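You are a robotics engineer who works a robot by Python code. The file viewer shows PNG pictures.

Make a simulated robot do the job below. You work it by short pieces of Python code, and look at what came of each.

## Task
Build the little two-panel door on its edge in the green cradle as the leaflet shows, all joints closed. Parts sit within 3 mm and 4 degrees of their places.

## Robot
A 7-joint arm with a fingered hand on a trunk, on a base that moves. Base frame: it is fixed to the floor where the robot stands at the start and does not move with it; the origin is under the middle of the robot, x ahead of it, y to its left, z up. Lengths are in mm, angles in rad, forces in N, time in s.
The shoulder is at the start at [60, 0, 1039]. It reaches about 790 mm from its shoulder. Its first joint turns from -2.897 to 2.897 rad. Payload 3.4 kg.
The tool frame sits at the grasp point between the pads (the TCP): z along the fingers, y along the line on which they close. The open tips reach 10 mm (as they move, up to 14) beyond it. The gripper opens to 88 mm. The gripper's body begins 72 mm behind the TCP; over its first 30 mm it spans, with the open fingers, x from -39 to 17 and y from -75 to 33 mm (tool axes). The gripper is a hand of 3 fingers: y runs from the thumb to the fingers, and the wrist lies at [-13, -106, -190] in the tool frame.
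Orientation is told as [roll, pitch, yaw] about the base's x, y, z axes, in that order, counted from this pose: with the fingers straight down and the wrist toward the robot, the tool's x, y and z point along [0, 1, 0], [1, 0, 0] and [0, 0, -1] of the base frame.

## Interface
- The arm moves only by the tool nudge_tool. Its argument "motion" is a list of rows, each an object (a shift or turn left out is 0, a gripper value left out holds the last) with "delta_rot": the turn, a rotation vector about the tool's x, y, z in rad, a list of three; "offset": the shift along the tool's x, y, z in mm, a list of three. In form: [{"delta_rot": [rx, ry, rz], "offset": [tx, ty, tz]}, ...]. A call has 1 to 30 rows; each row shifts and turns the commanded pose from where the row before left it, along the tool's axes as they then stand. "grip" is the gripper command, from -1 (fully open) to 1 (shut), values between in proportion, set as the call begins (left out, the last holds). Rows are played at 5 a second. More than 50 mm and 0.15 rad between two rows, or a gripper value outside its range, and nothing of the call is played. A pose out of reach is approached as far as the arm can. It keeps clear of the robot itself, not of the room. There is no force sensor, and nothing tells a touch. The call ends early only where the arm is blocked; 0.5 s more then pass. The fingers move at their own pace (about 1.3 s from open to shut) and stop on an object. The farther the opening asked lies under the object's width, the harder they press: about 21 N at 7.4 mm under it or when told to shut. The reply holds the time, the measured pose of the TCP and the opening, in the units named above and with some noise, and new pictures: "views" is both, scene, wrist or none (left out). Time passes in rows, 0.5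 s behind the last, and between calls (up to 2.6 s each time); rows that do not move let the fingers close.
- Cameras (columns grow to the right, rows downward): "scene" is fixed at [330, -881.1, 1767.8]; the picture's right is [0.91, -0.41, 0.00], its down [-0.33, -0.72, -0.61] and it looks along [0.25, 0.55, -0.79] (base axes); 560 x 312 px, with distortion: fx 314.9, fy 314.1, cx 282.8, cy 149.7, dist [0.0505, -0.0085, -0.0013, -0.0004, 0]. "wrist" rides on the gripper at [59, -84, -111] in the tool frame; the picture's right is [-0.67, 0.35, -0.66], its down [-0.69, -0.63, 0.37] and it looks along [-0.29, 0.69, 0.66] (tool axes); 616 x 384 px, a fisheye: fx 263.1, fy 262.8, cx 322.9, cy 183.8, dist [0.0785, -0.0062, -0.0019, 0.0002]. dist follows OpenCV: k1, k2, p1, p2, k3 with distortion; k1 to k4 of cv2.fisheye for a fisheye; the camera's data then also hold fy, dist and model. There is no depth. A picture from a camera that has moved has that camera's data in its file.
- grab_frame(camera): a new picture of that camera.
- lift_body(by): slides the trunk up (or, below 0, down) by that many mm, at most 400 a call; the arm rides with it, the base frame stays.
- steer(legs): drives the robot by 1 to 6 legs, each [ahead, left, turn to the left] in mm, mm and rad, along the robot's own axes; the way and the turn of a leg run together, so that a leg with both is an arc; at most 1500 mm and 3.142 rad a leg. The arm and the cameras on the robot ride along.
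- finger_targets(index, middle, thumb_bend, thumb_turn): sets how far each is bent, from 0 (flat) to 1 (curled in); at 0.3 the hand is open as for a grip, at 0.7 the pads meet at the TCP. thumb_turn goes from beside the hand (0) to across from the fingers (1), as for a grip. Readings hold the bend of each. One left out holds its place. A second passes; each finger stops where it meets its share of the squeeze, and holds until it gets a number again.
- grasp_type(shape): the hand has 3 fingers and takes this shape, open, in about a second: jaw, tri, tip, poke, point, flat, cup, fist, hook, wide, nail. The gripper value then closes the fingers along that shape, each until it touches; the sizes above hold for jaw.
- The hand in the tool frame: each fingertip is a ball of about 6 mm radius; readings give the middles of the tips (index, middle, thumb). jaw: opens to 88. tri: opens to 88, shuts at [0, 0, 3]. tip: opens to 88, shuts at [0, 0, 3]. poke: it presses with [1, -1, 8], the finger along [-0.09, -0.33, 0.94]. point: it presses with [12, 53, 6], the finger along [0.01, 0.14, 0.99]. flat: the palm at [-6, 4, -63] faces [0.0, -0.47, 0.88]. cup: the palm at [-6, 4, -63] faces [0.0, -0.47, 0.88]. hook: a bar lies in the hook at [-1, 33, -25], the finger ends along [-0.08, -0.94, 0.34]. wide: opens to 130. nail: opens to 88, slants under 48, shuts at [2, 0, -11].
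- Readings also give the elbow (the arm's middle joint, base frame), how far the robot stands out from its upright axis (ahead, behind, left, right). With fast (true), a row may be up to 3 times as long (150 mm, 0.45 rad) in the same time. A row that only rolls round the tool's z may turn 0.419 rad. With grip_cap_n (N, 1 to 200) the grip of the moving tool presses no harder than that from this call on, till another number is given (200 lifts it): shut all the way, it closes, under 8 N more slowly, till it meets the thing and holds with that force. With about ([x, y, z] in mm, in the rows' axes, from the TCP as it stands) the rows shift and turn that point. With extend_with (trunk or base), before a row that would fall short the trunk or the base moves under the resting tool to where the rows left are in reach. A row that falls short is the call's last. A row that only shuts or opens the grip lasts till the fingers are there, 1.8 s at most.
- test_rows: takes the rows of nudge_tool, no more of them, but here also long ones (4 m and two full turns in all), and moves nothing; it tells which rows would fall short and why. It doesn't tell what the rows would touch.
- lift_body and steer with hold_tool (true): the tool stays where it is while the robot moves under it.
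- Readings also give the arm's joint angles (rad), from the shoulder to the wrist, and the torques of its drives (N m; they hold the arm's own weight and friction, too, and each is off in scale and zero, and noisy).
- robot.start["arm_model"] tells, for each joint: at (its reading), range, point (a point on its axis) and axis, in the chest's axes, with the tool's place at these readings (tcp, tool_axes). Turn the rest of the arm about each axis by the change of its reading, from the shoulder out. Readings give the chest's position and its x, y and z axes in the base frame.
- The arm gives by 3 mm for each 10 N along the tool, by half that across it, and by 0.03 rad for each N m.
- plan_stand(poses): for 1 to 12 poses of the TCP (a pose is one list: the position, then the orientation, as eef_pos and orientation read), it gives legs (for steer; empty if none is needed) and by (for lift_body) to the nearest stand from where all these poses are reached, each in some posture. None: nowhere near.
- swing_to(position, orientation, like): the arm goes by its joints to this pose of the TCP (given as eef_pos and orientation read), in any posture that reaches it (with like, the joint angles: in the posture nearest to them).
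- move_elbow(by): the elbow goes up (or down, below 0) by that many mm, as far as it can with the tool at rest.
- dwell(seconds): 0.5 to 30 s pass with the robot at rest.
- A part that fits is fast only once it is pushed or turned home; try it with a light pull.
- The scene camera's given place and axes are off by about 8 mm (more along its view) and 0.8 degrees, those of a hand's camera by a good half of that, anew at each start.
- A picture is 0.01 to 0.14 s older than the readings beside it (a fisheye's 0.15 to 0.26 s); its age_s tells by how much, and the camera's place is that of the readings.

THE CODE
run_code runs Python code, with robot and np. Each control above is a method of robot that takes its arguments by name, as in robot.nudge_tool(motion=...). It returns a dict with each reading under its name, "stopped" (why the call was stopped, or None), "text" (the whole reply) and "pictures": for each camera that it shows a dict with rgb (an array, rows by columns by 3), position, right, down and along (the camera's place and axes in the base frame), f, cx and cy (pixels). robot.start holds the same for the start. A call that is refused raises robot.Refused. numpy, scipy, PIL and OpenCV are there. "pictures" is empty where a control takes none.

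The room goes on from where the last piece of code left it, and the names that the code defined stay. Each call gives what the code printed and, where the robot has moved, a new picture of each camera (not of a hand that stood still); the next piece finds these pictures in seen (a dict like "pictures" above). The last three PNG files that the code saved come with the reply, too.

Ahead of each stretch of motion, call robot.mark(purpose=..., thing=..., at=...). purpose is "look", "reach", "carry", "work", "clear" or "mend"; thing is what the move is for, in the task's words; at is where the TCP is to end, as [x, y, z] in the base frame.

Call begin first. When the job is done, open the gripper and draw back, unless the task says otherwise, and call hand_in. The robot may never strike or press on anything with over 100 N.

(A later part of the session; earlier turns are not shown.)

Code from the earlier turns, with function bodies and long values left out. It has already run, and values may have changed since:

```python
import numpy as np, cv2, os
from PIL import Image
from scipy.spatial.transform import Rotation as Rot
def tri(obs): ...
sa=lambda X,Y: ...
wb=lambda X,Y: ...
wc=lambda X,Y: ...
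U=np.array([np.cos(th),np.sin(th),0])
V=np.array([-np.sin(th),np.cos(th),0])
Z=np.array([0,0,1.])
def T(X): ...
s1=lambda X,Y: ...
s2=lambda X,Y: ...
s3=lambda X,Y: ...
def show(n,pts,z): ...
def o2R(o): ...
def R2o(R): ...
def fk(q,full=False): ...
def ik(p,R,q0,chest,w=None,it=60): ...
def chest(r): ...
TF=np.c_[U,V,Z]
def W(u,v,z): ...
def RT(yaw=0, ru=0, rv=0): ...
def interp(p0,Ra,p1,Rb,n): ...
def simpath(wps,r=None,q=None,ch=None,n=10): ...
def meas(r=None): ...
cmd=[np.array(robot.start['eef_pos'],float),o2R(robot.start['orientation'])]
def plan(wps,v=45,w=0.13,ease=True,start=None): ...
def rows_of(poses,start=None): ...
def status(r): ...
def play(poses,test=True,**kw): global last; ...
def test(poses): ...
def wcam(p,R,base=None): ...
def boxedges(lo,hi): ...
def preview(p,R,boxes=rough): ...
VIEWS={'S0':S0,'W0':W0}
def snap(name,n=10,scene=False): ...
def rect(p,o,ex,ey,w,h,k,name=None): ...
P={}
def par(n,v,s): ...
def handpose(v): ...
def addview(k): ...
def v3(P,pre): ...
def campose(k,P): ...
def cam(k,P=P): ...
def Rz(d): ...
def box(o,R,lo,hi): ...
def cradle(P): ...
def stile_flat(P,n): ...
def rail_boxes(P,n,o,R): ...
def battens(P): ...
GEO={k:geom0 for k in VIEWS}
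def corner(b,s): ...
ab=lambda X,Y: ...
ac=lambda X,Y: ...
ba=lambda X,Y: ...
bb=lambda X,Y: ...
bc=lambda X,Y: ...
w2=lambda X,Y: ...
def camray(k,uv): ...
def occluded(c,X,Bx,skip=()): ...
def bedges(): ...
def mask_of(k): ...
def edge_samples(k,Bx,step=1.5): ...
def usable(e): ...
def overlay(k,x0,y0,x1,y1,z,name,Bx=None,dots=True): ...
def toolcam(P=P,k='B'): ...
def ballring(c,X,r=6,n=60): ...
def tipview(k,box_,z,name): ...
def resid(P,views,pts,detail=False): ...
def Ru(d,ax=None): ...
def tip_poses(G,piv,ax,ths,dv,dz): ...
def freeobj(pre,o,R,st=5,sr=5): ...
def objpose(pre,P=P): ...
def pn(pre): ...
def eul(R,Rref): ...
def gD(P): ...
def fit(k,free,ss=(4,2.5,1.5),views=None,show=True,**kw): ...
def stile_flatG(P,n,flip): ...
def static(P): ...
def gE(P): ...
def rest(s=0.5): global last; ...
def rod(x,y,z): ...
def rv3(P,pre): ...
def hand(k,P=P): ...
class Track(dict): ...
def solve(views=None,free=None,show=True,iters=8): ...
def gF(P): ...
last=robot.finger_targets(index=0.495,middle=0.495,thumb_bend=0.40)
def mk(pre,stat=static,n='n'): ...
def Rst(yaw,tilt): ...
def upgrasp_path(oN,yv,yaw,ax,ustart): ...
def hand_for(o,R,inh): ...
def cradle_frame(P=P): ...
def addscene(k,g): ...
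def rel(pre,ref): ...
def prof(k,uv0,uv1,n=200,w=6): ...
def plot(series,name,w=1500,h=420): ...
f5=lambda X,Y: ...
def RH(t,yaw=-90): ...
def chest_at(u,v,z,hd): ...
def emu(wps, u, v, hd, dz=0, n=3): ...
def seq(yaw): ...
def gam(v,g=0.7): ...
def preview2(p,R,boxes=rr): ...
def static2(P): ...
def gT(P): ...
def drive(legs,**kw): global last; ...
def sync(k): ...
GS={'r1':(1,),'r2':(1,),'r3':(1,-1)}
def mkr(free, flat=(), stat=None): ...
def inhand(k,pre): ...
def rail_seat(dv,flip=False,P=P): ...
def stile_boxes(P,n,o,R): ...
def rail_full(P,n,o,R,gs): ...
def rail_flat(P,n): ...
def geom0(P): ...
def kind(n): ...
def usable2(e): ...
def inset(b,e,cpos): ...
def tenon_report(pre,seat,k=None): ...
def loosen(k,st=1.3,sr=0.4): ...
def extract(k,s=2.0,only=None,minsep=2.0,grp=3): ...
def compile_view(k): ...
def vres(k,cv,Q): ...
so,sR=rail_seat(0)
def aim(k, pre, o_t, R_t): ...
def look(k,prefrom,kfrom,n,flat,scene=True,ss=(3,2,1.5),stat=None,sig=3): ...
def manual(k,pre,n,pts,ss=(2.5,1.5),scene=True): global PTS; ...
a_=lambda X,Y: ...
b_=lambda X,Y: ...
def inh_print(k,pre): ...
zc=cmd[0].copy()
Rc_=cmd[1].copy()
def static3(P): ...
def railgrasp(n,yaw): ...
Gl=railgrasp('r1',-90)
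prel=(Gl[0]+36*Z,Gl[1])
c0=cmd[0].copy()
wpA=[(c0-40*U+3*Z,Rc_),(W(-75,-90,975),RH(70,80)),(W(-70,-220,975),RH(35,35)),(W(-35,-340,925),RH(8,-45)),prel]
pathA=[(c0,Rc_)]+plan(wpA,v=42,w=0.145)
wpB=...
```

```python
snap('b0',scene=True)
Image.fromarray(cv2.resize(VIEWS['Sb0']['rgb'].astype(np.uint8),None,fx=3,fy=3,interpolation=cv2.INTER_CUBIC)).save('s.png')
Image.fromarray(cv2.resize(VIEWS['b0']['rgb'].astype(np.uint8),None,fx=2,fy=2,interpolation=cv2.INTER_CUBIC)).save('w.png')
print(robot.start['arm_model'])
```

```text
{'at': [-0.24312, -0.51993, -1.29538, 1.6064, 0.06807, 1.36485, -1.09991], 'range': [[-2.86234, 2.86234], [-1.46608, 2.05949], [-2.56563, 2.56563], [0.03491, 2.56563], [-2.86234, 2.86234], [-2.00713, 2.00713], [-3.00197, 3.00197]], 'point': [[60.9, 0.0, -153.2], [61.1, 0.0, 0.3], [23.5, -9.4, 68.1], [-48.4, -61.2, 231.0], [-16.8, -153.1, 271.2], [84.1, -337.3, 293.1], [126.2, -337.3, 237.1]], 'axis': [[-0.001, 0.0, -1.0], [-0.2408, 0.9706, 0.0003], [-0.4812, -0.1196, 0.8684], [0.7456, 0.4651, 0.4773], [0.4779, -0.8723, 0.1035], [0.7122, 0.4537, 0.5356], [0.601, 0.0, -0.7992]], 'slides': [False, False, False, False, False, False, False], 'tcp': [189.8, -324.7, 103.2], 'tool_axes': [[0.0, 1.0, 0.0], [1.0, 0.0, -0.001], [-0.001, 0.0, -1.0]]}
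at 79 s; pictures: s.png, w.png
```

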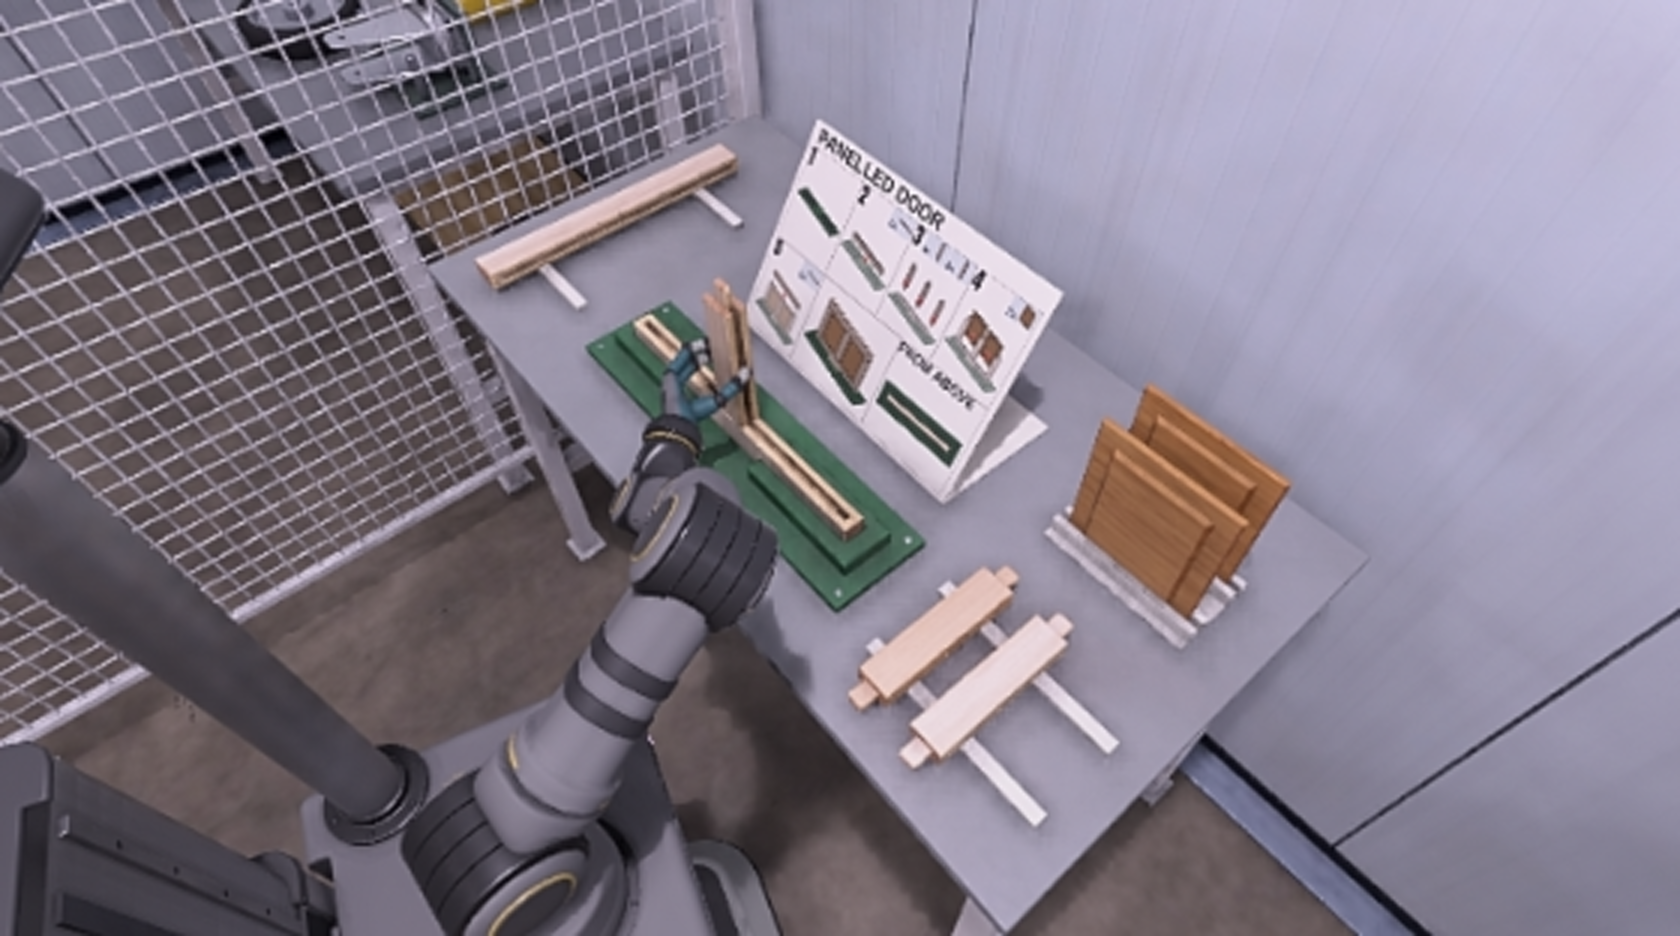

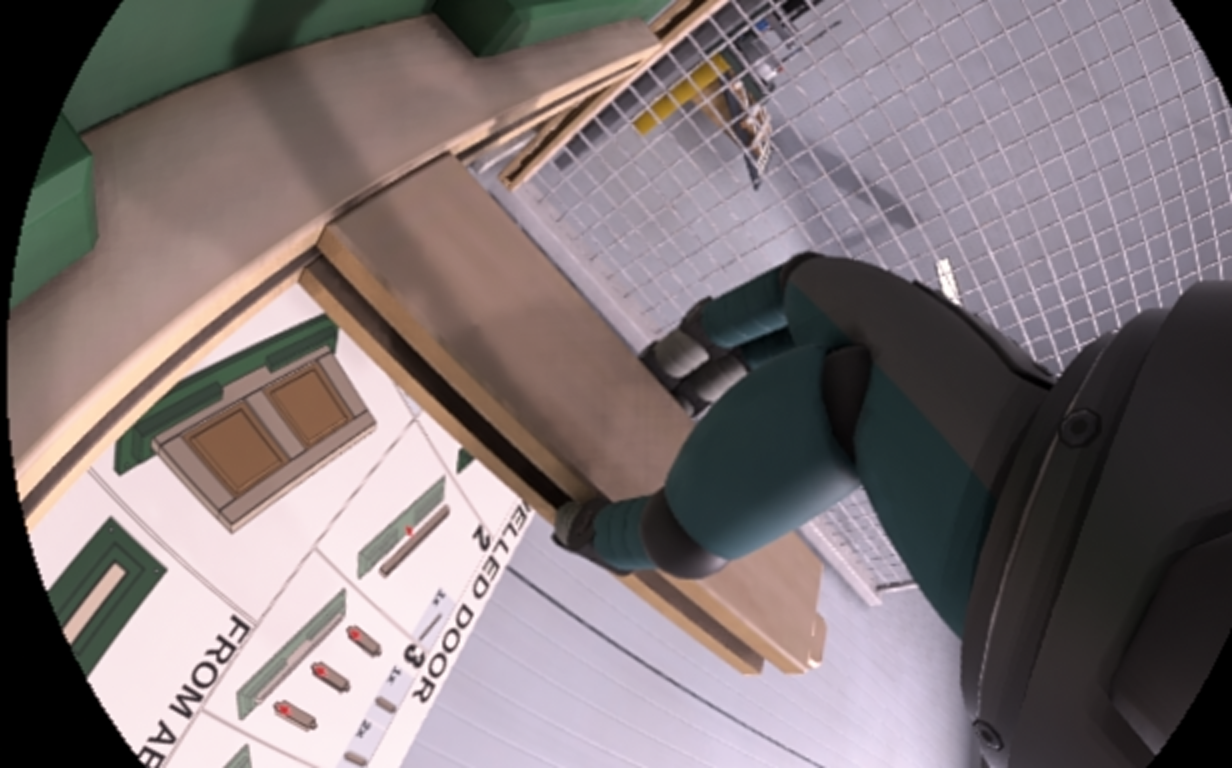

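```python
print(T(cmd[0]), eul(cmd[1],RH(90,90)))
print([round(P[n],2) for n in ['r1u','r1v','r1yaw','r2u','r2v','r2yaw','sT','rW','rL','sW','gw','tl','tw','tt','tc']],GS)
print(list(VIEWS))
```

```text
[[ -5.17  -8.35 949.87]] [ 0.71 -2.27  1.65]
[-13.98, -377.49, -0.14, -14.34, -457.3, -0.24, 27.5, 44.83, 189.49, 45.24, 8.87, 25.73, 22.46, 7.63, 2.29] {'r1': (1,), 'r2': (1,), 'r3': (1, -1)}
['S0', 'W0', 'A', 'SA', 'B', 'SB', 'C', 'D', 'E', 'SE', 'F', 'G', 'H', 'SH', 'I', 'J', 'K', 'L', 'M', 'SM', 'N', 'O', 'SO', 'Q', 'SQ', 'R', 'SR', 'T', 'ST', 'U', 'SU', 'V', 'SV', 'X', 'Y', 'Z', 'SZ', 'a1', 'Sa1', 'a2', 'Sa2', 'a3', 'Sa3', 'a4', 'a5', 'a6', 'Sa6', 'a7', 'Sa7', 'a8', 'Sa8', 'b0', 'Sb0']
at 79 s; pictures: none, as the robot has not moved
```

```python
def wdist(poses,r=None):
    cp,cR=chest(r or last); sh=cp+cR@np.array([61,0,0.])
    return np.array([np.linalg.norm(p+R@np.array([-13,-106,-190.])-sh) for p,R in poses]).round()
q=np.array(last['joint angles'])
for q4 in (0.035,0.5,1.0,2.0,2.3,2.45,2.566):
    qq=q.copy(); qq[3]=q4; p,R,pts,_=fk(qq,True); print(q4,np.linalg.norm(p+R@[-13,-106,-190.]-pts[1]).round(),end='; ')
print()
c0=W(-3.4,-7.5,952)
pathA=plan(wpA); print(wdist(pathA))
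for wp in ([(c0-38*U,cmd[1]),(W(-50,-85,965),RH(72,80)),(W(-5,-200,965),RH(38,35)),(W(10,-320,925),RH(10,-40)),prel],
           [(c0-38*U,cmd[1]),(W(-50,-85,965),RH(65,85)),(W(-15,-200,965),RH(25,45)),(W(-5,-320,930),RH(5,-35)),prel]):
    pa=plan(wp); print(wdist(pa)); test(pa)
```

```text
0.035 572.0; 0.5 570.0; 1.0 534.0; 2.0 368.0; 2.3 299.0; 2.45 262.0; 2.566 232.0; 
[356. 329. 297. 275. 262. 257. 252. 248. 244. 241. 237. 234. 232. 232. 234. 237. 242. 249. 258. 268. 279. 292. 306. 320. 336. 351. 368. 385. 403. 421. 436.
 444.]
[356. 332. 307. 290. 282. 278. 278. 280. 283. 287. 290. 291. 292. 293. 296. 300. 306. 313. 321. 331. 341. 352. 364. 376. 388. 399. 410. 421. 431. 440. 444.]
31 rows: every row is in reach
fingertips at the last pose, as now bent (base frame): [[626.0, -512.0, 865.0], [613.0, -518.0, 865.0], [606.0, -470.0, 866.0]]
[357. 333. 313. 299. 293. 293. 297. 302. 308. 314. 319. 322. 323. 323. 322. 322. 323. 325. 328. 332. 337. 343. 350. 358. 367. 377. 386. 397. 407. 418. 430.
 439. 444.]
33 rows: every row is in reach
fingertips at the last pose, as now bent (base frame): [[628.0, -497.0, 885.0], [617.0, -505.0, 884.0], [600.0, -460.0, 885.0]]
at 79 s; pictures: scene, wrist
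```

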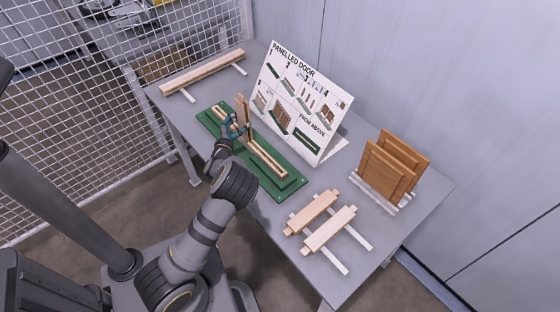

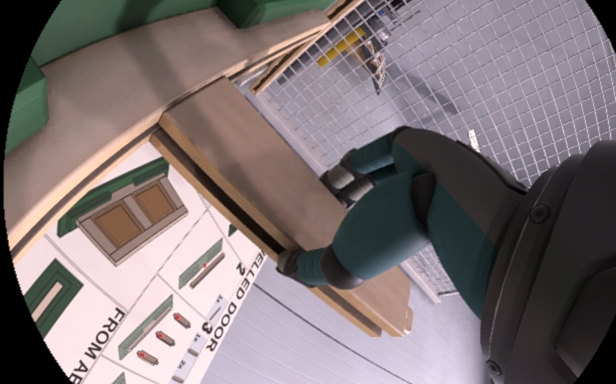

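```python
def handpts(op=58):
    h=op/2+6; S=[]
    def seg(a,b,r,n=6):
        for s in np.linspace(0,1,n): S.append((*(np.array(a)*(1-s)+np.array(b)*s),r))
    for x0,x1 in ((4,10),(-10,-14)):
        seg((x0,h,3),(x1,h+12,-22),7); seg((x1,h+12,-22),(x1,48,-45),9); seg((x1,48,-45),(-10,15,-80),12)
    seg((0,-h,2),(0,-h-8,-25),7); seg((0,-h-8,-25),(-5,-42,-75),12)
    seg((-11,15,-88),(-11,-55,-90),26); seg((-11,-50,-110),(-13,-106,-190),45); S.append((59,-84,-111,22)); S.append((40,-85,-125,25))
    return np.array(S)
def boxdist(X,b):
    d=np.abs((X-b[0])@b[1])-b[2]; return np.linalg.norm(np.maximum(d,0),axis=1)+np.minimum(d.max(1),0)
def tb(lo,hi): lo=np.array(lo,float); hi=np.array(hi,float); return (W(*((lo+hi)/2)),TF,np.abs(hi-lo)/2)
def room(B=None):
    B=dict(B or {}); B['table']=tb((-162,-622,760),(400,570,799.8))
    a=np.arctan2(148,262); Rl=TF@Rot.from_euler('y',a).as_matrix(); B['leaflet']=(W(204,-36,931),Rl,np.array([2,214,151.]))
    return B
PAN={'pn1':tb((196,-542,800),(216,-368,1022)),'pn2':tb((267,-542,800),(287,-368,1022))}
def clear(poses,B,op=58,held=None,skip=(),n=3,start=None):
    H=handpts(op); out=[]; prev=start or cmd
    for p,R in poses:
        best=(1e9,'')
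        for pp,RR in interp(prev[0],prev[1],p,R,n):
            X=pp+H[:,:3]@RR.T; rad=H[:,3]
            for nm,b in B.items():
                if nm in skip: continue
                d=(boxdist(X,b)-rad).min()
                if d<best[0]: best=(d,'h:'+nm)
                if held is not None:
                    d=boxdist(pp+held@RR.T,b).min()
                    if d<best[0]: best=(d,'o:'+nm)
        out.append('%d %s'%(round(best[0]),best[1])); prev=(p,R)
    print(' | '.join(out))
def boxpts(B,step=6):
    X=[]
    for o,R,h in B.values():
        g=[np.linspace(-a,a,max(2,int(np.ceil(2*a/step))+1)) for a in h]
        G=np.stack(np.meshgrid(*g,indexing='ij'),-1).reshape(-1,3); G=G[(np.abs(np.abs(G)-h)<1e-6).sum(1)>=1]; X.append(o+G@R.T)
    return np.vstack(X)
Bn=room(static3(P)); Bn.update(rail_flat(P,'r1')); Bn.update(rail_flat(P,'r2')); Bn.update(PAN)
wpA=[(c0-38*U,cmd[1]),(W(-50,-85,965),RH(68,82)),(W(-12,-200,962),RH(30,40)),(W(-5,-320,925),RH(6,-38)),prel]
pathA=plan(wpA,w=0.14); print(len(pathA),wdist(pathA)); clear(pathA,Bn); test(pathA)
_=simpath(pathA[2::3],n=3)
```

```text
30 [357. 332. 309. 294. 287. 286. 288. 293. 298. 303. 306. 307. 306. 307. 308. 312. 316. 322. 329. 338. 347. 358. 369. 380. 391. 403. 416. 428. 439. 444.]
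5 h:r3 | 8 h:r3 | 20 h:r3 | 20 h:r3 | 21 h:r3 | 30 h:r3 | 41 h:r3 | 50 h:r3La | 60 h:r3La | 73 h:r3 | 83 h:n | 82 h:n | 81 h:n | 81 h:n | 81 h:n | 81 h:n | 82 h:n | 83 h:n | 83 h:n | 84 h:n | 85 h:n | 82 h:r1 | 74 h:r1 | 67 h:r1 | 58 h:r1 | 49 h:r1 | 39 h:r1 | 28 h:r1 | 21 h:r1 | 18 h:r1
30 rows: every row is in reach
fingertips at the last pose, as now bent (base frame): [[623.0, -516.0, 860.0], [610.0, -521.0, 860.0], [606.0, -473.0, 861.0]]
q [-0.1   0.72  0.95  2.26  0.02 -1.08 -2.01] err 0.0 elbow [-273. -362. 1223.] wrist [-234. -153.  994.]
q [ 0.34  0.5   1.23  2.35  0.09 -0.66 -1.64] err 0.1 elbow [-333. -409. 1263.] wrist [-218. -208. 1052.]
q [ 0.63  0.53  1.38  2.31  0.17 -0.41 -1.41] err 0.0 elbow [-351. -445. 1261.] wrist [-186. -251. 1079.]
q [ 0.73  0.51  1.39  2.27  0.4  -0.36 -1.26] err 0.0 elbow [-362. -450. 1264.] wrist [-170. -277. 1089.]
q [ 0.72  0.35  1.32  2.26  0.75 -0.35 -1.13] err 0.1 elbow [-381. -421. 1281.] wrist [-168. -284. 1098.]
q [ 0.52  0.26  1.11  2.2   1.32 -0.43 -1.26] err 0.1 elbow [-382. -394. 1287.] wrist [-156. -279. 1105.]
q [ 0.42  0.38  1.05  2.09  1.64 -0.72 -1.29] err 0.0 elbow [-357. -405. 1276.] wrist [-132. -269. 1106.]
q [ 0.29  0.52  0.96  1.95  1.78 -1.03 -1.13] err 0.0 elbow [-323. -412. 1256.] wrist [ -98. -262. 1099.]
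q [ 0.17  0.68  0.85  1.77  1.88 -1.28 -0.91] err 0.0 elbow [-287. -412. 1228.] wrist [ -58. -262. 1076.]
q [ 0.11  0.81  0.78  1.62  1.97 -1.42 -0.76] err 0.0 elbow [-263. -412. 1202.] wrist [ -26. -273. 1054.]
at 79 s; pictures: scene, wrist
```

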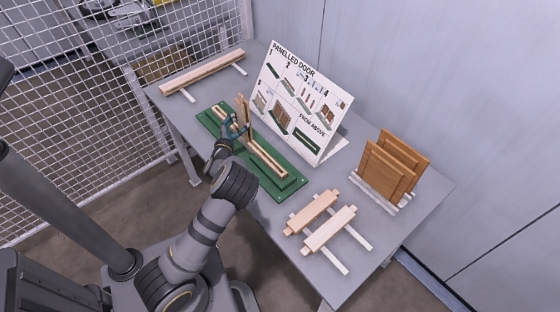

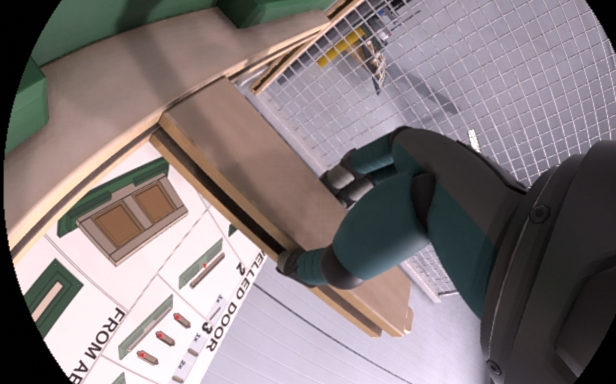

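```python
robot.mark(purpose='clear',thing='middle rail',at=[float(x) for x in wpA[0][0]])
play([(cmd[0].copy(),cmd[1].copy())],grip=-0.32)
print(last['fingertips'])
if last['width']>52:
    pathA=plan(wpA,w=0.14)
    robot.mark(purpose='reach',thing='end rail',at=[float(x) for x in prel[0]])
    play(pathA); rest()
    snap('b1',scene=True)
    Image.fromarray(cv2.resize(VIEWS['b1']['rgb'].astype(np.uint8),None,fx=2,fy=2,interpolation=cv2.INTER_CUBIC)).save('w.png')
```

```text
t 80.4 stopped None tcp(T) [ -2.63  -8.29 949.7 ] err(T) [ 2.54  0.06 -0.17] rot err deg [ 0.25 -0.3  -0.14] width 57.4 bend [0.43, 0.44, 0.45, 0.99]
  q [-0.278, 0.925, 0.798, 1.993, -0.136, -1.141, -2.136] tq [-0.16, -9.15, 3.14, -2.83, -0.33, -0.59, -0.08] elbow [-239. -333. 1175.] chest [117.4, -602.7, 1039.3] tips [[5.2, 35.5, 3.0], [-10.0, 34.9, 3.1], [-0.6, -36.3, 1.7]]
[[5.2, 35.5, 3.0], [-10.0, 34.9, 3.1], [-0.6, -36.3, 1.7]]
t 87.0 stopped None tcp(T) [ -13.43 -377.29  863.8 ] err(T) [ 0.05  1.2  -0.49] rot err deg [-0.   -0.29 -0.18] width 57.5 bend [0.44, 0.44, 0.44, 0.99]
  q [0.133, 0.822, 0.815, 1.625, 1.946, -1.438, -0.749] tq [0.32, -10.17, 2.41, -3.6, -0.4, -0.21, -0.04] elbow [-261. -418. 1198.] chest [117.7, -603.0, 1039.4] tips [[5.2, 35.5, 3.0], [-10.0, 34.9, 3.1], [-0.6, -36.3, 1.7]]
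t 87.5 stopped None tcp(T) [ -13.68 -377.43  864.  ] err(T) [-0.2   1.06 -0.29] rot err deg [-0.   -0.34 -0.07] width 57.5 bend [0.44, 0.44, 0.44, 0.99]
  q [0.133, 0.82, 0.815, 1.627, 1.944, -1.438, -0.749] tq [-0.13, -9.97, 2.43, -3.63, -0.31, -0.28, -0.09] elbow [-261. -418. 1198.] chest [117.6, -603.0, 1039.4] tips [[5.2, 35.5, 3.0], [-10.0, 34.9, 3.1], [-0.6, -36.3, 1.7]]
at 87 s; pictures: scene, wrist, w.png
```

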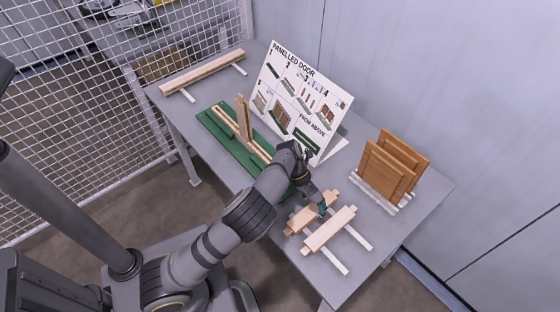

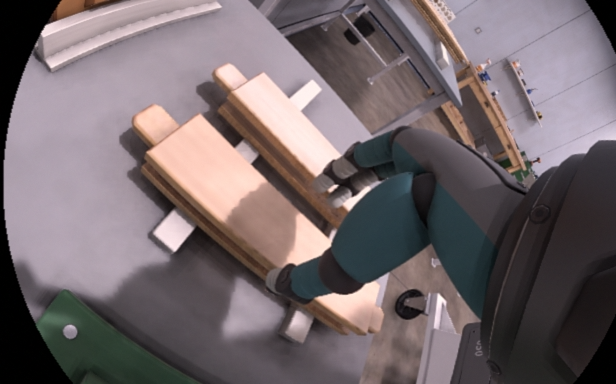

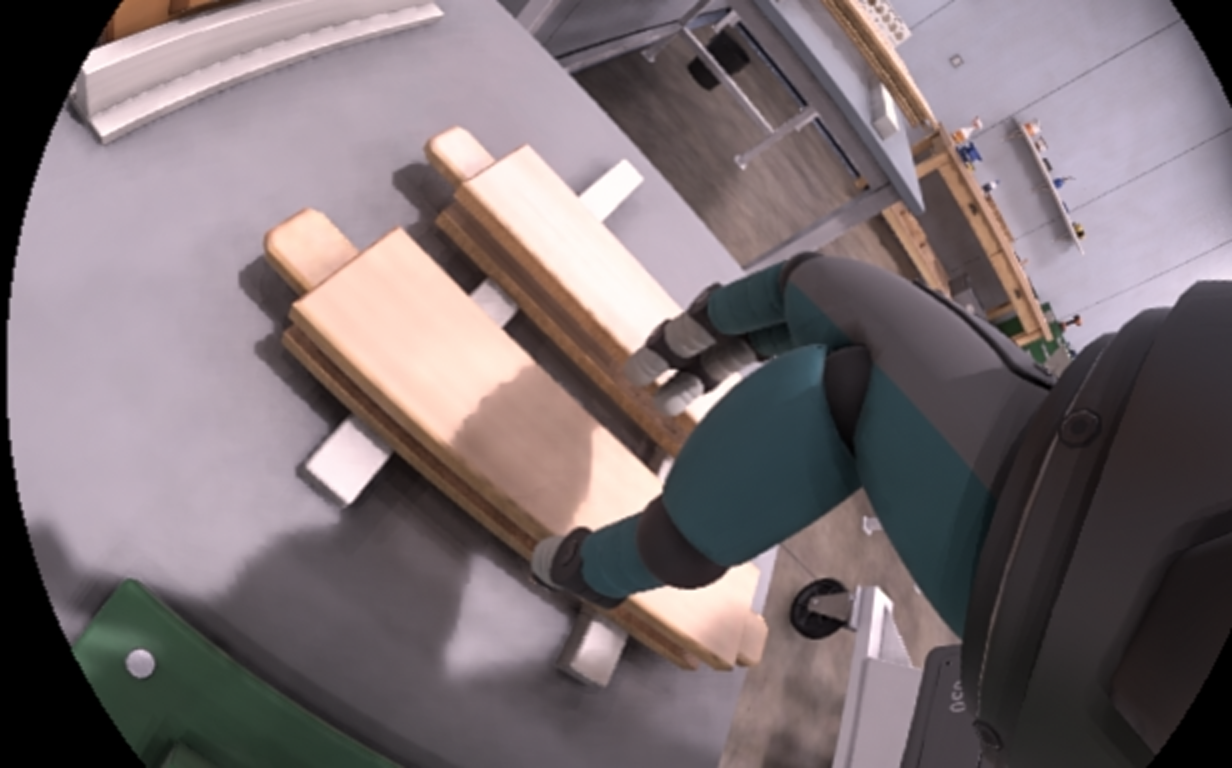

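```python
addview('b1'); loosen('b1')
GEO['b1']=mkr({},('r1','r2'),static3); addscene('Sb1',GEO['b1'])
old={n:P[n] for n in ['r1u','r1v','r1yaw','r2u','r2v','r2yaw']}
det=fit('b1',pn('b1_'),views=['b1'],ss=(4,2.5,1.5))
overlay('b1',20,20,420,384,3,'o.png')
p,R=hand('b1'); print(T(p),T(meas()[0]),eul(R,prel[1]))
```

```text
cost 79.2 n 492: b1_tx 1.44±0.08; b1_ty 0.71±0.07; b1_tz 0.39±0.08; b1_rx 0.19±0.07; b1_ry 0.09±0.05; b1_rz 0.06±0.04
[[ -12.25 -376.68  864.17]] [[ -13.68 -377.43  864.  ]] [ 0.16 -0.31 -0.02]
at 87 s; pictures: o.png
```

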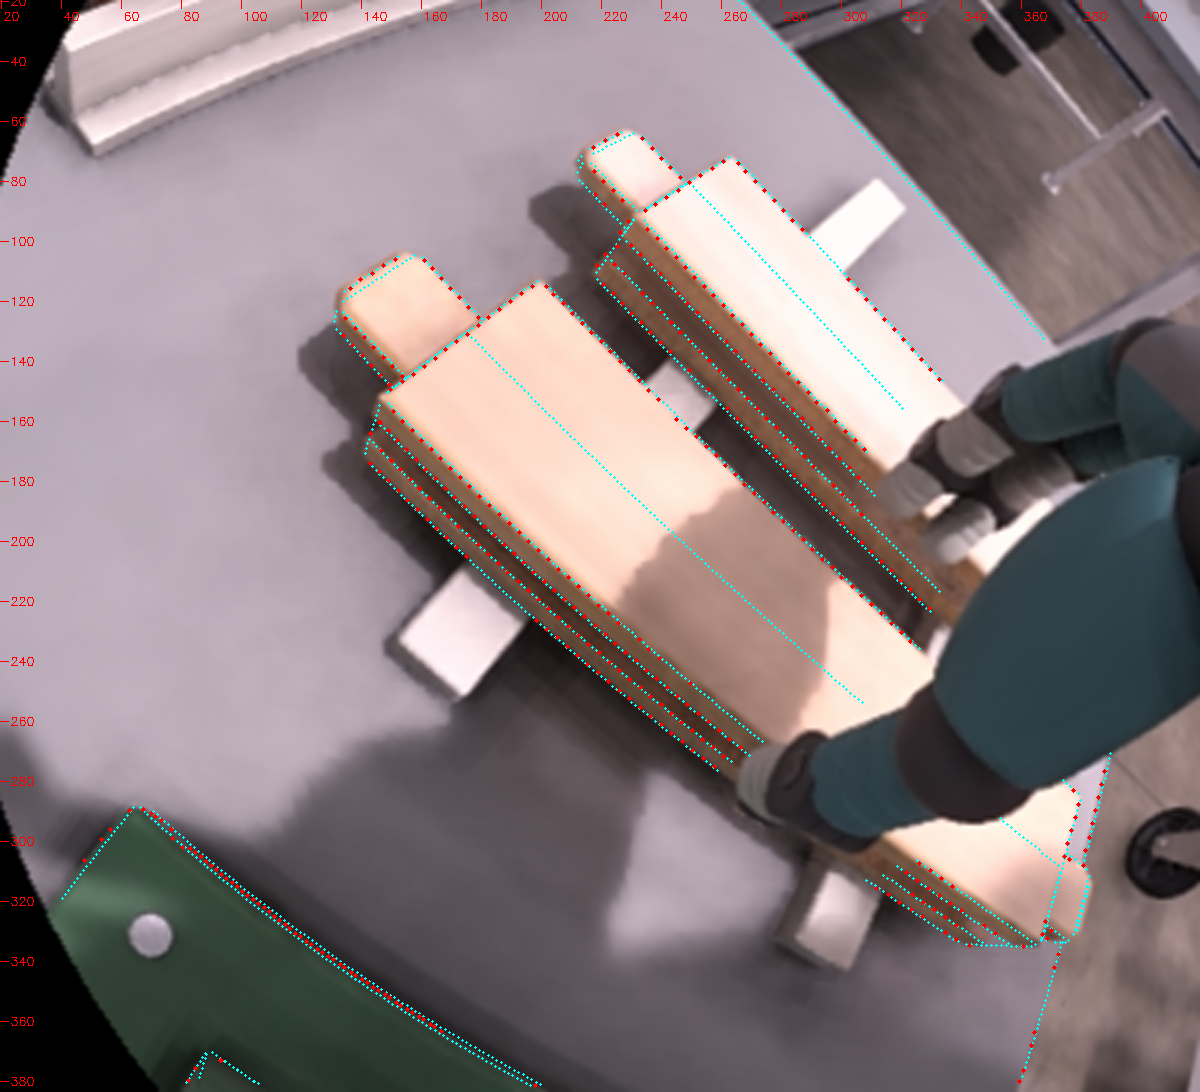

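```python
sync('b1')
g=(Gl[0]-1.0*V,Gl[1])
robot.mark(purpose='reach',thing='end rail',at=[float(x) for x in g[0]])
play(plan([g],v=14))
play([(cmd[0].copy(),cmd[1].copy())],grip=1); rest()
snap('b2',scene=True)
addview('b2'); loosen('b2')
for a in 'xyz':
    for b in 'tr': P['b2_'+b+a]=P['b1_'+b+a]
freeobj('b2r_',W(P['r1u'],P['r1v'],P['zt']+P['rbh']+P['sT']/2),TF@Rz(P['r1yaw']),2,2)
GEO['b2']=mkr({'r1':'b2r_'},('r2',),static3); addscene('Sb2',GEO['b2'])
fit('b2',pn('b2_')+pn('b2r_'),views=['b2','Sb2'],ss=(3,2,1.5))
overlay('b2',20,20,420,384,3,'o.png')
p,R=hand('b2'); o,Rr=objpose('b2r_'); print(T(p),T(o),eul(Rr,TF)); print('tips in rail',((p+np.array(last['fingertips'])@R.T-o)@Rr).round(1).tolist())
I_=inhand('b2','b2r_'); print(I_)
```

```text
sync [ 1.24  1.81 -0.12] [ 0.16 -0.31 -0.02]
t 88.8 stopped None tcp(T) [ -15.55 -378.13  828.3 ] err(T) [-2.07  1.36  0.01] rot err deg [-0.12 -0.34 -0.07] width 57.5 bend [0.44, 0.44, 0.44, 0.99]
  q [0.11, 0.888, 0.77, 1.639, 1.895, -1.386, -0.689] tq [0.21, -10.45, 2.33, -3.18, -0.36, -0.21, -0.04] elbow [-250. -421. 1183.] chest [117.6, -603.0, 1039.4] tips [[5.2, 35.5, 3.0], [-10.0, 34.9, 3.1], [-0.6, -36.3, 1.7]]
t 91.0 stopped None tcp(T) [ -15.77 -378.17  828.3 ] err(T) [-2.29  1.32  0.01] rot err deg [-0.12 -0.34 -0.18] width 36.0 bend [0.53, 0.52, 0.55, 1.0]
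  q [0.11, 0.89, 0.768, 1.639, 1.895, -1.388, -0.688] tq [-0.84, -8.91, 2.31, -3.3, -0.16, 0.03, -0.07] elbow [-249. -418. 1184.] chest [117.5, -603.1, 1039.4] tips [[5.7, 25.5, 2.5], [-9.0, 24.8, 3.6], [-0.5, -24.7, 1.8]]
t 91.5 stopped None tcp(T) [ -15.75 -378.08  828.3 ] err(T) [-2.26  1.41  0.01] rot err deg [-0.29 -0.34 -0.18] width 36.0 bend [0.53, 0.52, 0.55, 1.0]
  q [0.108, 0.89, 0.768, 1.639, 1.895, -1.389, -0.688] tq [-0.49, -8.83, 2.66, -3.32, 0.04, 0.01, -0.14] elbow [-249. -417. 1185.] chest [117.4, -603.2, 1039.4] tips [[5.7, 25.5, 2.5], [-9.0, 24.8, 3.6], [-0.5, -24.7, 1.8]]
cost 73.7 n 677: b2_tx 0.76±0.08; b2_ty 0.73±0.11; b2_tz 0.82±0.10; b2_rx 0.49±0.13; b2_ry -0.16±0.04; b2_rz 0.19±0.05; b2r_tx -0.56±0.14; b2r_ty -0.04±0.14; b2r_tz 0.98±0.15; b2r_rx 0.13±0.24; b2r_ry -0.24±0.12; b2r_rz 0.05±0.09
[[ -15.27 -377.96  828.29]] [[ -14.55 -377.53  827.27]] [ 0.13 -0.24 -0.1 ]
tips in rail [[5.0, -25.9, -1.5], [-9.7, -25.2, -2.7], [-1.2, 24.3, -0.8]]
(array([ 0.71, -0.43,  1.03]), array([[ 1.  ,  0.  ,  0.01],
       [ 0.  , -1.  , -0.  ],
       [ 0.01,  0.  , -1.  ]]))
at 91 s; pictures: scene, wrist, o.png
```

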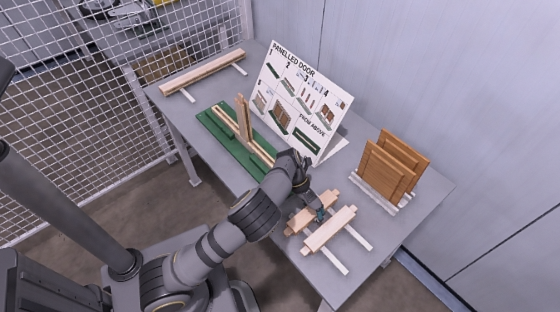

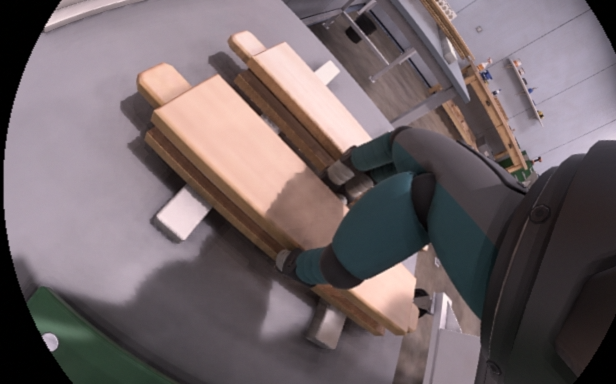

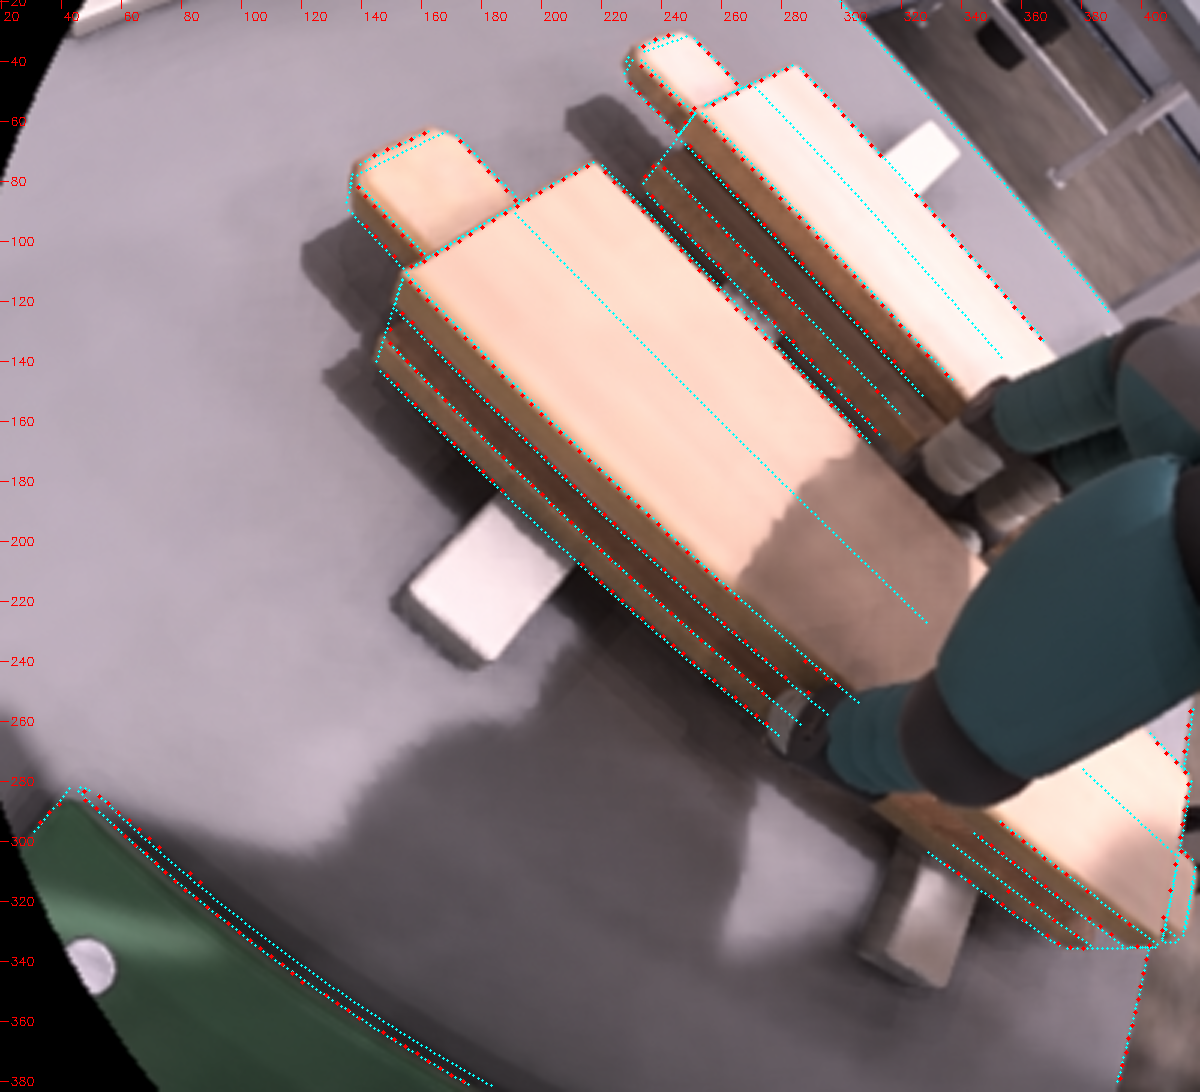

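```python
so,sR=rail_seat(197.5); seatL=(so,sR@np.diag([-1,-1,1.]))
print(T(so),eul(sR,TF@np.c_[[0,0,1],[0,1,0],[-1,0,0]]))
IL=inhand('b2','b2r_'); hov=hand_for(so+Z*37,seatL[1],IL); print(T(hov[0]),eul(hov[1],RH(90,90)))
heldL=boxpts({k:v for k,v in rail_full(P,'r1',IL[0],IL[1],GS['r1']).items() if k in('r1','r1tA','r1tB')},8)
Bn=room(static3(P)); Bn.update(rail_flat(P,'r2')); Bn.update(PAN)
wpB=[(cmd[0]+Z*32,cmd[1]),(W(-15,-335,935),RH(5,-55)),(W(-22,-235,985),RH(28,25)),(W(-58,-105,1003),RH(68,80)),(W(-60,20,1005),RH(87,90)),(W(-35,130,1003),hov[1]),hov]
pathB=plan(wpB,w=0.13); print(len(pathB),wdist(pathB)); clear(pathB,Bn,op=40,held=heldL)
r=robot.test_rows(motion=rows_of(pathB[1::2]+[pathB[-1]])); print(r['text'])
```

```text
[[ -2.92 189.28 954.71]] [-0.   -0.01 -0.09]
[[ -3.94 189.71 992.42]] [-0.04  0.39 -0.14]
36 [443. 440. 428. 415. 402. 389. 376. 363. 352. 340. 330. 321. 313. 305. 299. 294. 290. 287. 285. 283. 280. 276. 273. 270. 267. 266. 267. 272. 286. 312. 343.
 381. 423. 465. 500. 517.]
15 h:r2 | 26 h:r2 | 46 o:r2 | 59 o:r2 | 68 o:r2 | 74 o:r2 | 79 o:r2 | 78 o:n | 78 o:n | 80 o:n | 83 o:n | 86 o:n | 88 o:n | 91 o:n | 93 o:n | 95 o:n | 96 o:n | 97 o:n | 97 o:n | 98 o:n | 99 o:n | 99 o:n | 100 o:n | 93 h:r3 | 86 h:r3 | 77 h:r3 | 65 h:r3 | 49 h:r3 | 26 o:r3 | 19 o:r3 | 23 o:r3 | 25 o:r3 | 33 o:n | 24 o:n | 17 o:n | 14 o:nG
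every row is in reach
fingertips at the last pose, as now bent (base frame): [[460.0, 76.0, 985.0], [460.0, 76.0, 1000.0], [472.0, 28.0, 991.0]]
at 91 s; pictures: scene, wrist
```

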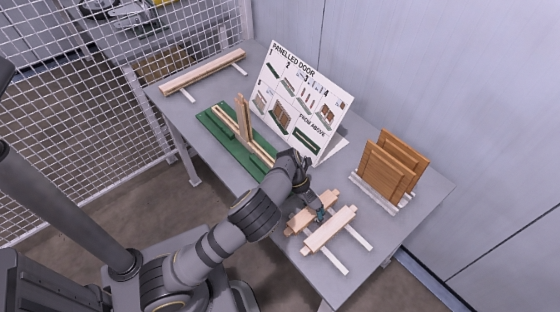

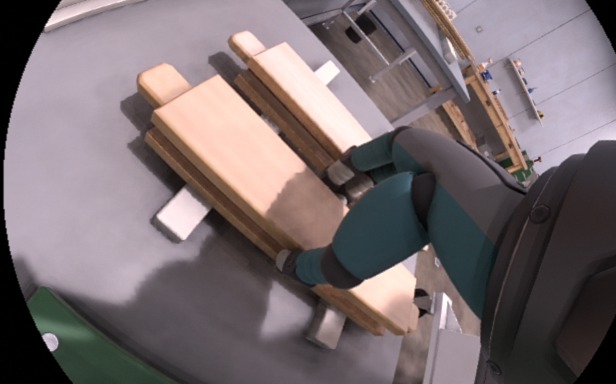

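```python
def smoothpath(wp,v=49,w=0.148):
    pa=plan(wp,v=v,w=w); rows=rows_of(pa)
    print(len(pa),'max step',max(np.linalg.norm(r['offset']) for r in rows).round(1),max(np.linalg.norm(r['delta_rot']) for r in rows).round(3)); return pa
Ra,Rb=cmd[1],hov[1]
d=Rot.from_matrix(Ra.T@Rb).as_rotvec(); mid=Ra@Rot.from_rotvec(d*0.5).as_matrix(); print(np.degrees(np.linalg.norm(d)),(mid.T@TF).round(2))
if (mid[:,1]@U)<0: d=d*(np.linalg.norm(d)-2*np.pi)/np.linalg.norm(d)
Rs_=lambda s:Ra@Rot.from_rotvec(d*s).as_matrix()
print((Rs_(0.5).T@TF).round(2))
wpB=[(cmd[0]+Z*30,Rs_(0.015)),(W(-5,-340,940),Rs_(0.2)),(W(0,-255,985),Rs_(0.5)),(W(-50,-135,1000),Rs_(0.84)),(W(-66,-15,1003),Rs_(0.985)),(W(-40,120,1003),hov[1]),hov]
pathB=smoothpath(wpB); print(wdist(pathB)); clear(pathB,Bn,op=40,held=heldL); test(pathB)
_=simpath(pathB[2::3],n=3)
```

```text
179.967153575357 [[ 0.49 -0.71 -0.5 ]
 [-0.71  0.   -0.7 ]
 [ 0.5   0.7  -0.5 ]]
[[ 0.5   0.71 -0.5 ]
 [ 0.71 -0.    0.7 ]
 [ 0.5  -0.71 -0.5 ]]
28 max step 47.9 0.145
[442. 438. 435. 431. 426. 418. 410. 401. 393. 384. 375. 366. 354. 340. 325. 310. 297. 287. 279. 277. 282. 299. 329. 369. 414. 460. 498. 517.]
15 h:r2 | 27 h:r2 | 47 o:r2 | 71 o:r2 | 89 o:wallFR | 86 o:wallFR | 83 o:wallFR | 77 o:n | 72 o:n | 69 o:n | 65 o:nLa | 61 o:nLa | 55 o:nLa | 49 o:nLa | 40 o:nLa | 35 o:nG | 31 o:n | 30 o:n | 31 o:n | 35 o:n | 31 o:r3 | 27 o:r3 | 31 o:r3 | 29 o:r3 | 35 o:n | 25 o:n | 17 o:n | 14 o:nG
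28 rows: every row is in reach
fingertips at the last pose, as now bent (base frame): [[460.0, 75.0, 986.0], [460.0, 75.0, 1001.0], [472.0, 28.0, 992.0]]
q [ 0.04  0.73  0.8   1.67  1.83 -1.52 -0.84] err 0.0 elbow [-271. -394. 1217.] wrist [ -46. -231. 1073.]
q [-0.13  0.68  0.76  1.76  1.6  -1.62 -0.96] err 0.0 elbow [-277. -362. 1226.] wrist [ -87. -173. 1065.]
q [-0.26  0.65  0.71  1.89  1.35 -1.67 -1.07] err 0.0 elbow [-283. -338. 1231.] wrist [-134. -141. 1040.]
q [-0.37  0.63  0.65  2.01  1.08 -1.69 -1.21] err 0.0 elbow [-288. -320. 1233.] wrist [-176. -130. 1012.]
q [-0.46  0.58  0.58  2.19  0.81 -1.66 -1.35] err 0.0 elbow [-301. -309. 1242.] wrist [-223. -142.  990.]
q [-0.52  0.49  0.53  2.35  0.54 -1.58 -1.51] err 0.0 elbow [-321. -305. 1255.] wrist [-259. -162.  985.]
q [-0.57  0.41  0.51  2.37  0.3  -1.33 -1.72] err 0.0 elbow [-340. -303. 1266.] wrist [-266. -158.  999.]
q [-0.75  0.59  0.54  2.    0.32 -1.05 -2.03] err 0.0 elbow [-319. -265. 1240.] wrist [-248.  -57. 1017.]
q [-0.98  0.99  0.5   1.29  0.45 -0.85 -2.31] err 0.1 elbow [-294. -192. 1157.] wrist [-204.   68. 1010.]
at 91 s; pictures: scene, wrist
```

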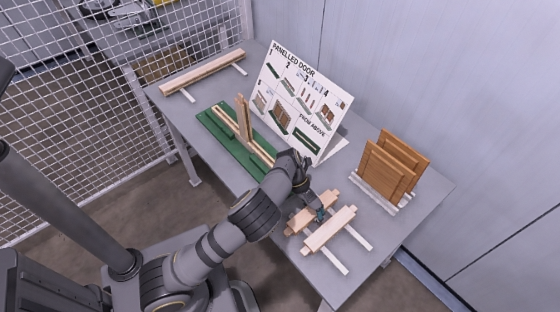

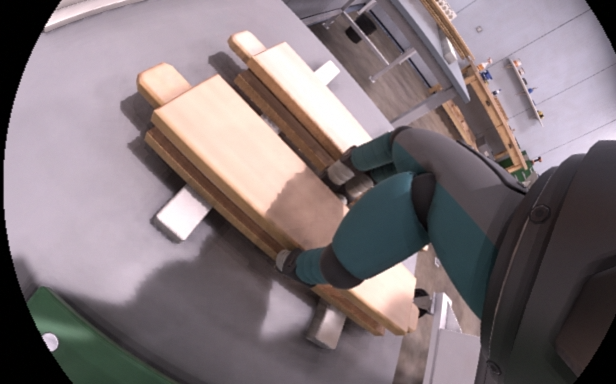

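```python
robot.mark(purpose='carry',thing='end rail',at=[float(x) for x in hov[0]])
play(pathB); rest()
look('b3','b2r_','b2','r1',('r2',),stat=static3,ss=(5,3,2,1.5))
overlay('b3',20,0,500,384,2.5,'o.png')
tenon_report('b3r_',seatL,'b3')
```

```text
t 98.2 stopped None tcp(T) [ -2.85 188.37 993.8 ] err(T) [ 1.1  -1.34  1.38] rot err deg [-0.13  0.06 -0.17] width 35.2 bend [0.53, 0.53, 0.55, 1.0]
  q [-1.007, 1.061, 0.504, 1.155, 0.461, -0.791, -2.361] tq [-0.07, -14.19, 1.79, -5.07, -0.42, -0.62, -0.13] elbow [-294. -184. 1138.] chest [118.3, -602.2, 1037.0] tips [[5.7, 25.5, 2.5], [-9.0, 24.8, 3.6], [1.4, -24.6, 1.9]]
t 98.7 stopped None tcp(T) [ -2.85 188.37 993.8 ] err(T) [ 1.1  -1.34  1.38] rot err deg [-0.13  0.06 -0.17] width 35.2 bend [0.53, 0.53, 0.55, 1.0]
  q [-1.007, 1.061, 0.504, 1.155, 0.461, -0.791, -2.361] tq [-0.28, -13.71, 1.78, -5.34, -0.48, -0.66, -0.12] elbow [-294. -184. 1138.] chest [118.3, -602.2, 1037.0] tips [[5.7, 25.5, 2.5], [-9.0, 24.8, 3.6], [1.4, -24.6, 1.9]]
cost 70.1 n 763: b3_tx -0.89±0.28; b3_ty -1.38±0.54; b3_tz -0.10±0.34; b3_rx -0.26±0.04; b3_ry 0.08±0.09; b3_rz 0.08±0.15; b3r_tx 1.65±0.36; b3r_ty 1.57±0.47; b3r_tz 1.42±0.39; b3r_rx 1.37±0.26; b3r_ry -0.36±0.15; b3r_rz 0.53±0.10
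tip vs mortise mouth (u,v,z) [ 0.22 -2.83 11.42] centre [ 0.62 -2.31 37.16] rot [-0.25  0.2  -1.29] sig [0.36, 0.47, 0.39, 0.26, 0.15, 0.1]
  tips in rail [[4.3, -25.9, -0.1], [-10.4, -25.3, -1.4], [-0.1, 24.2, -0.6]] hand-cmd [-0.14 -2.32  0.9 ] [-0.37  0.28 -0.04]
at 99 s; pictures: scene, wrist, o.png
```

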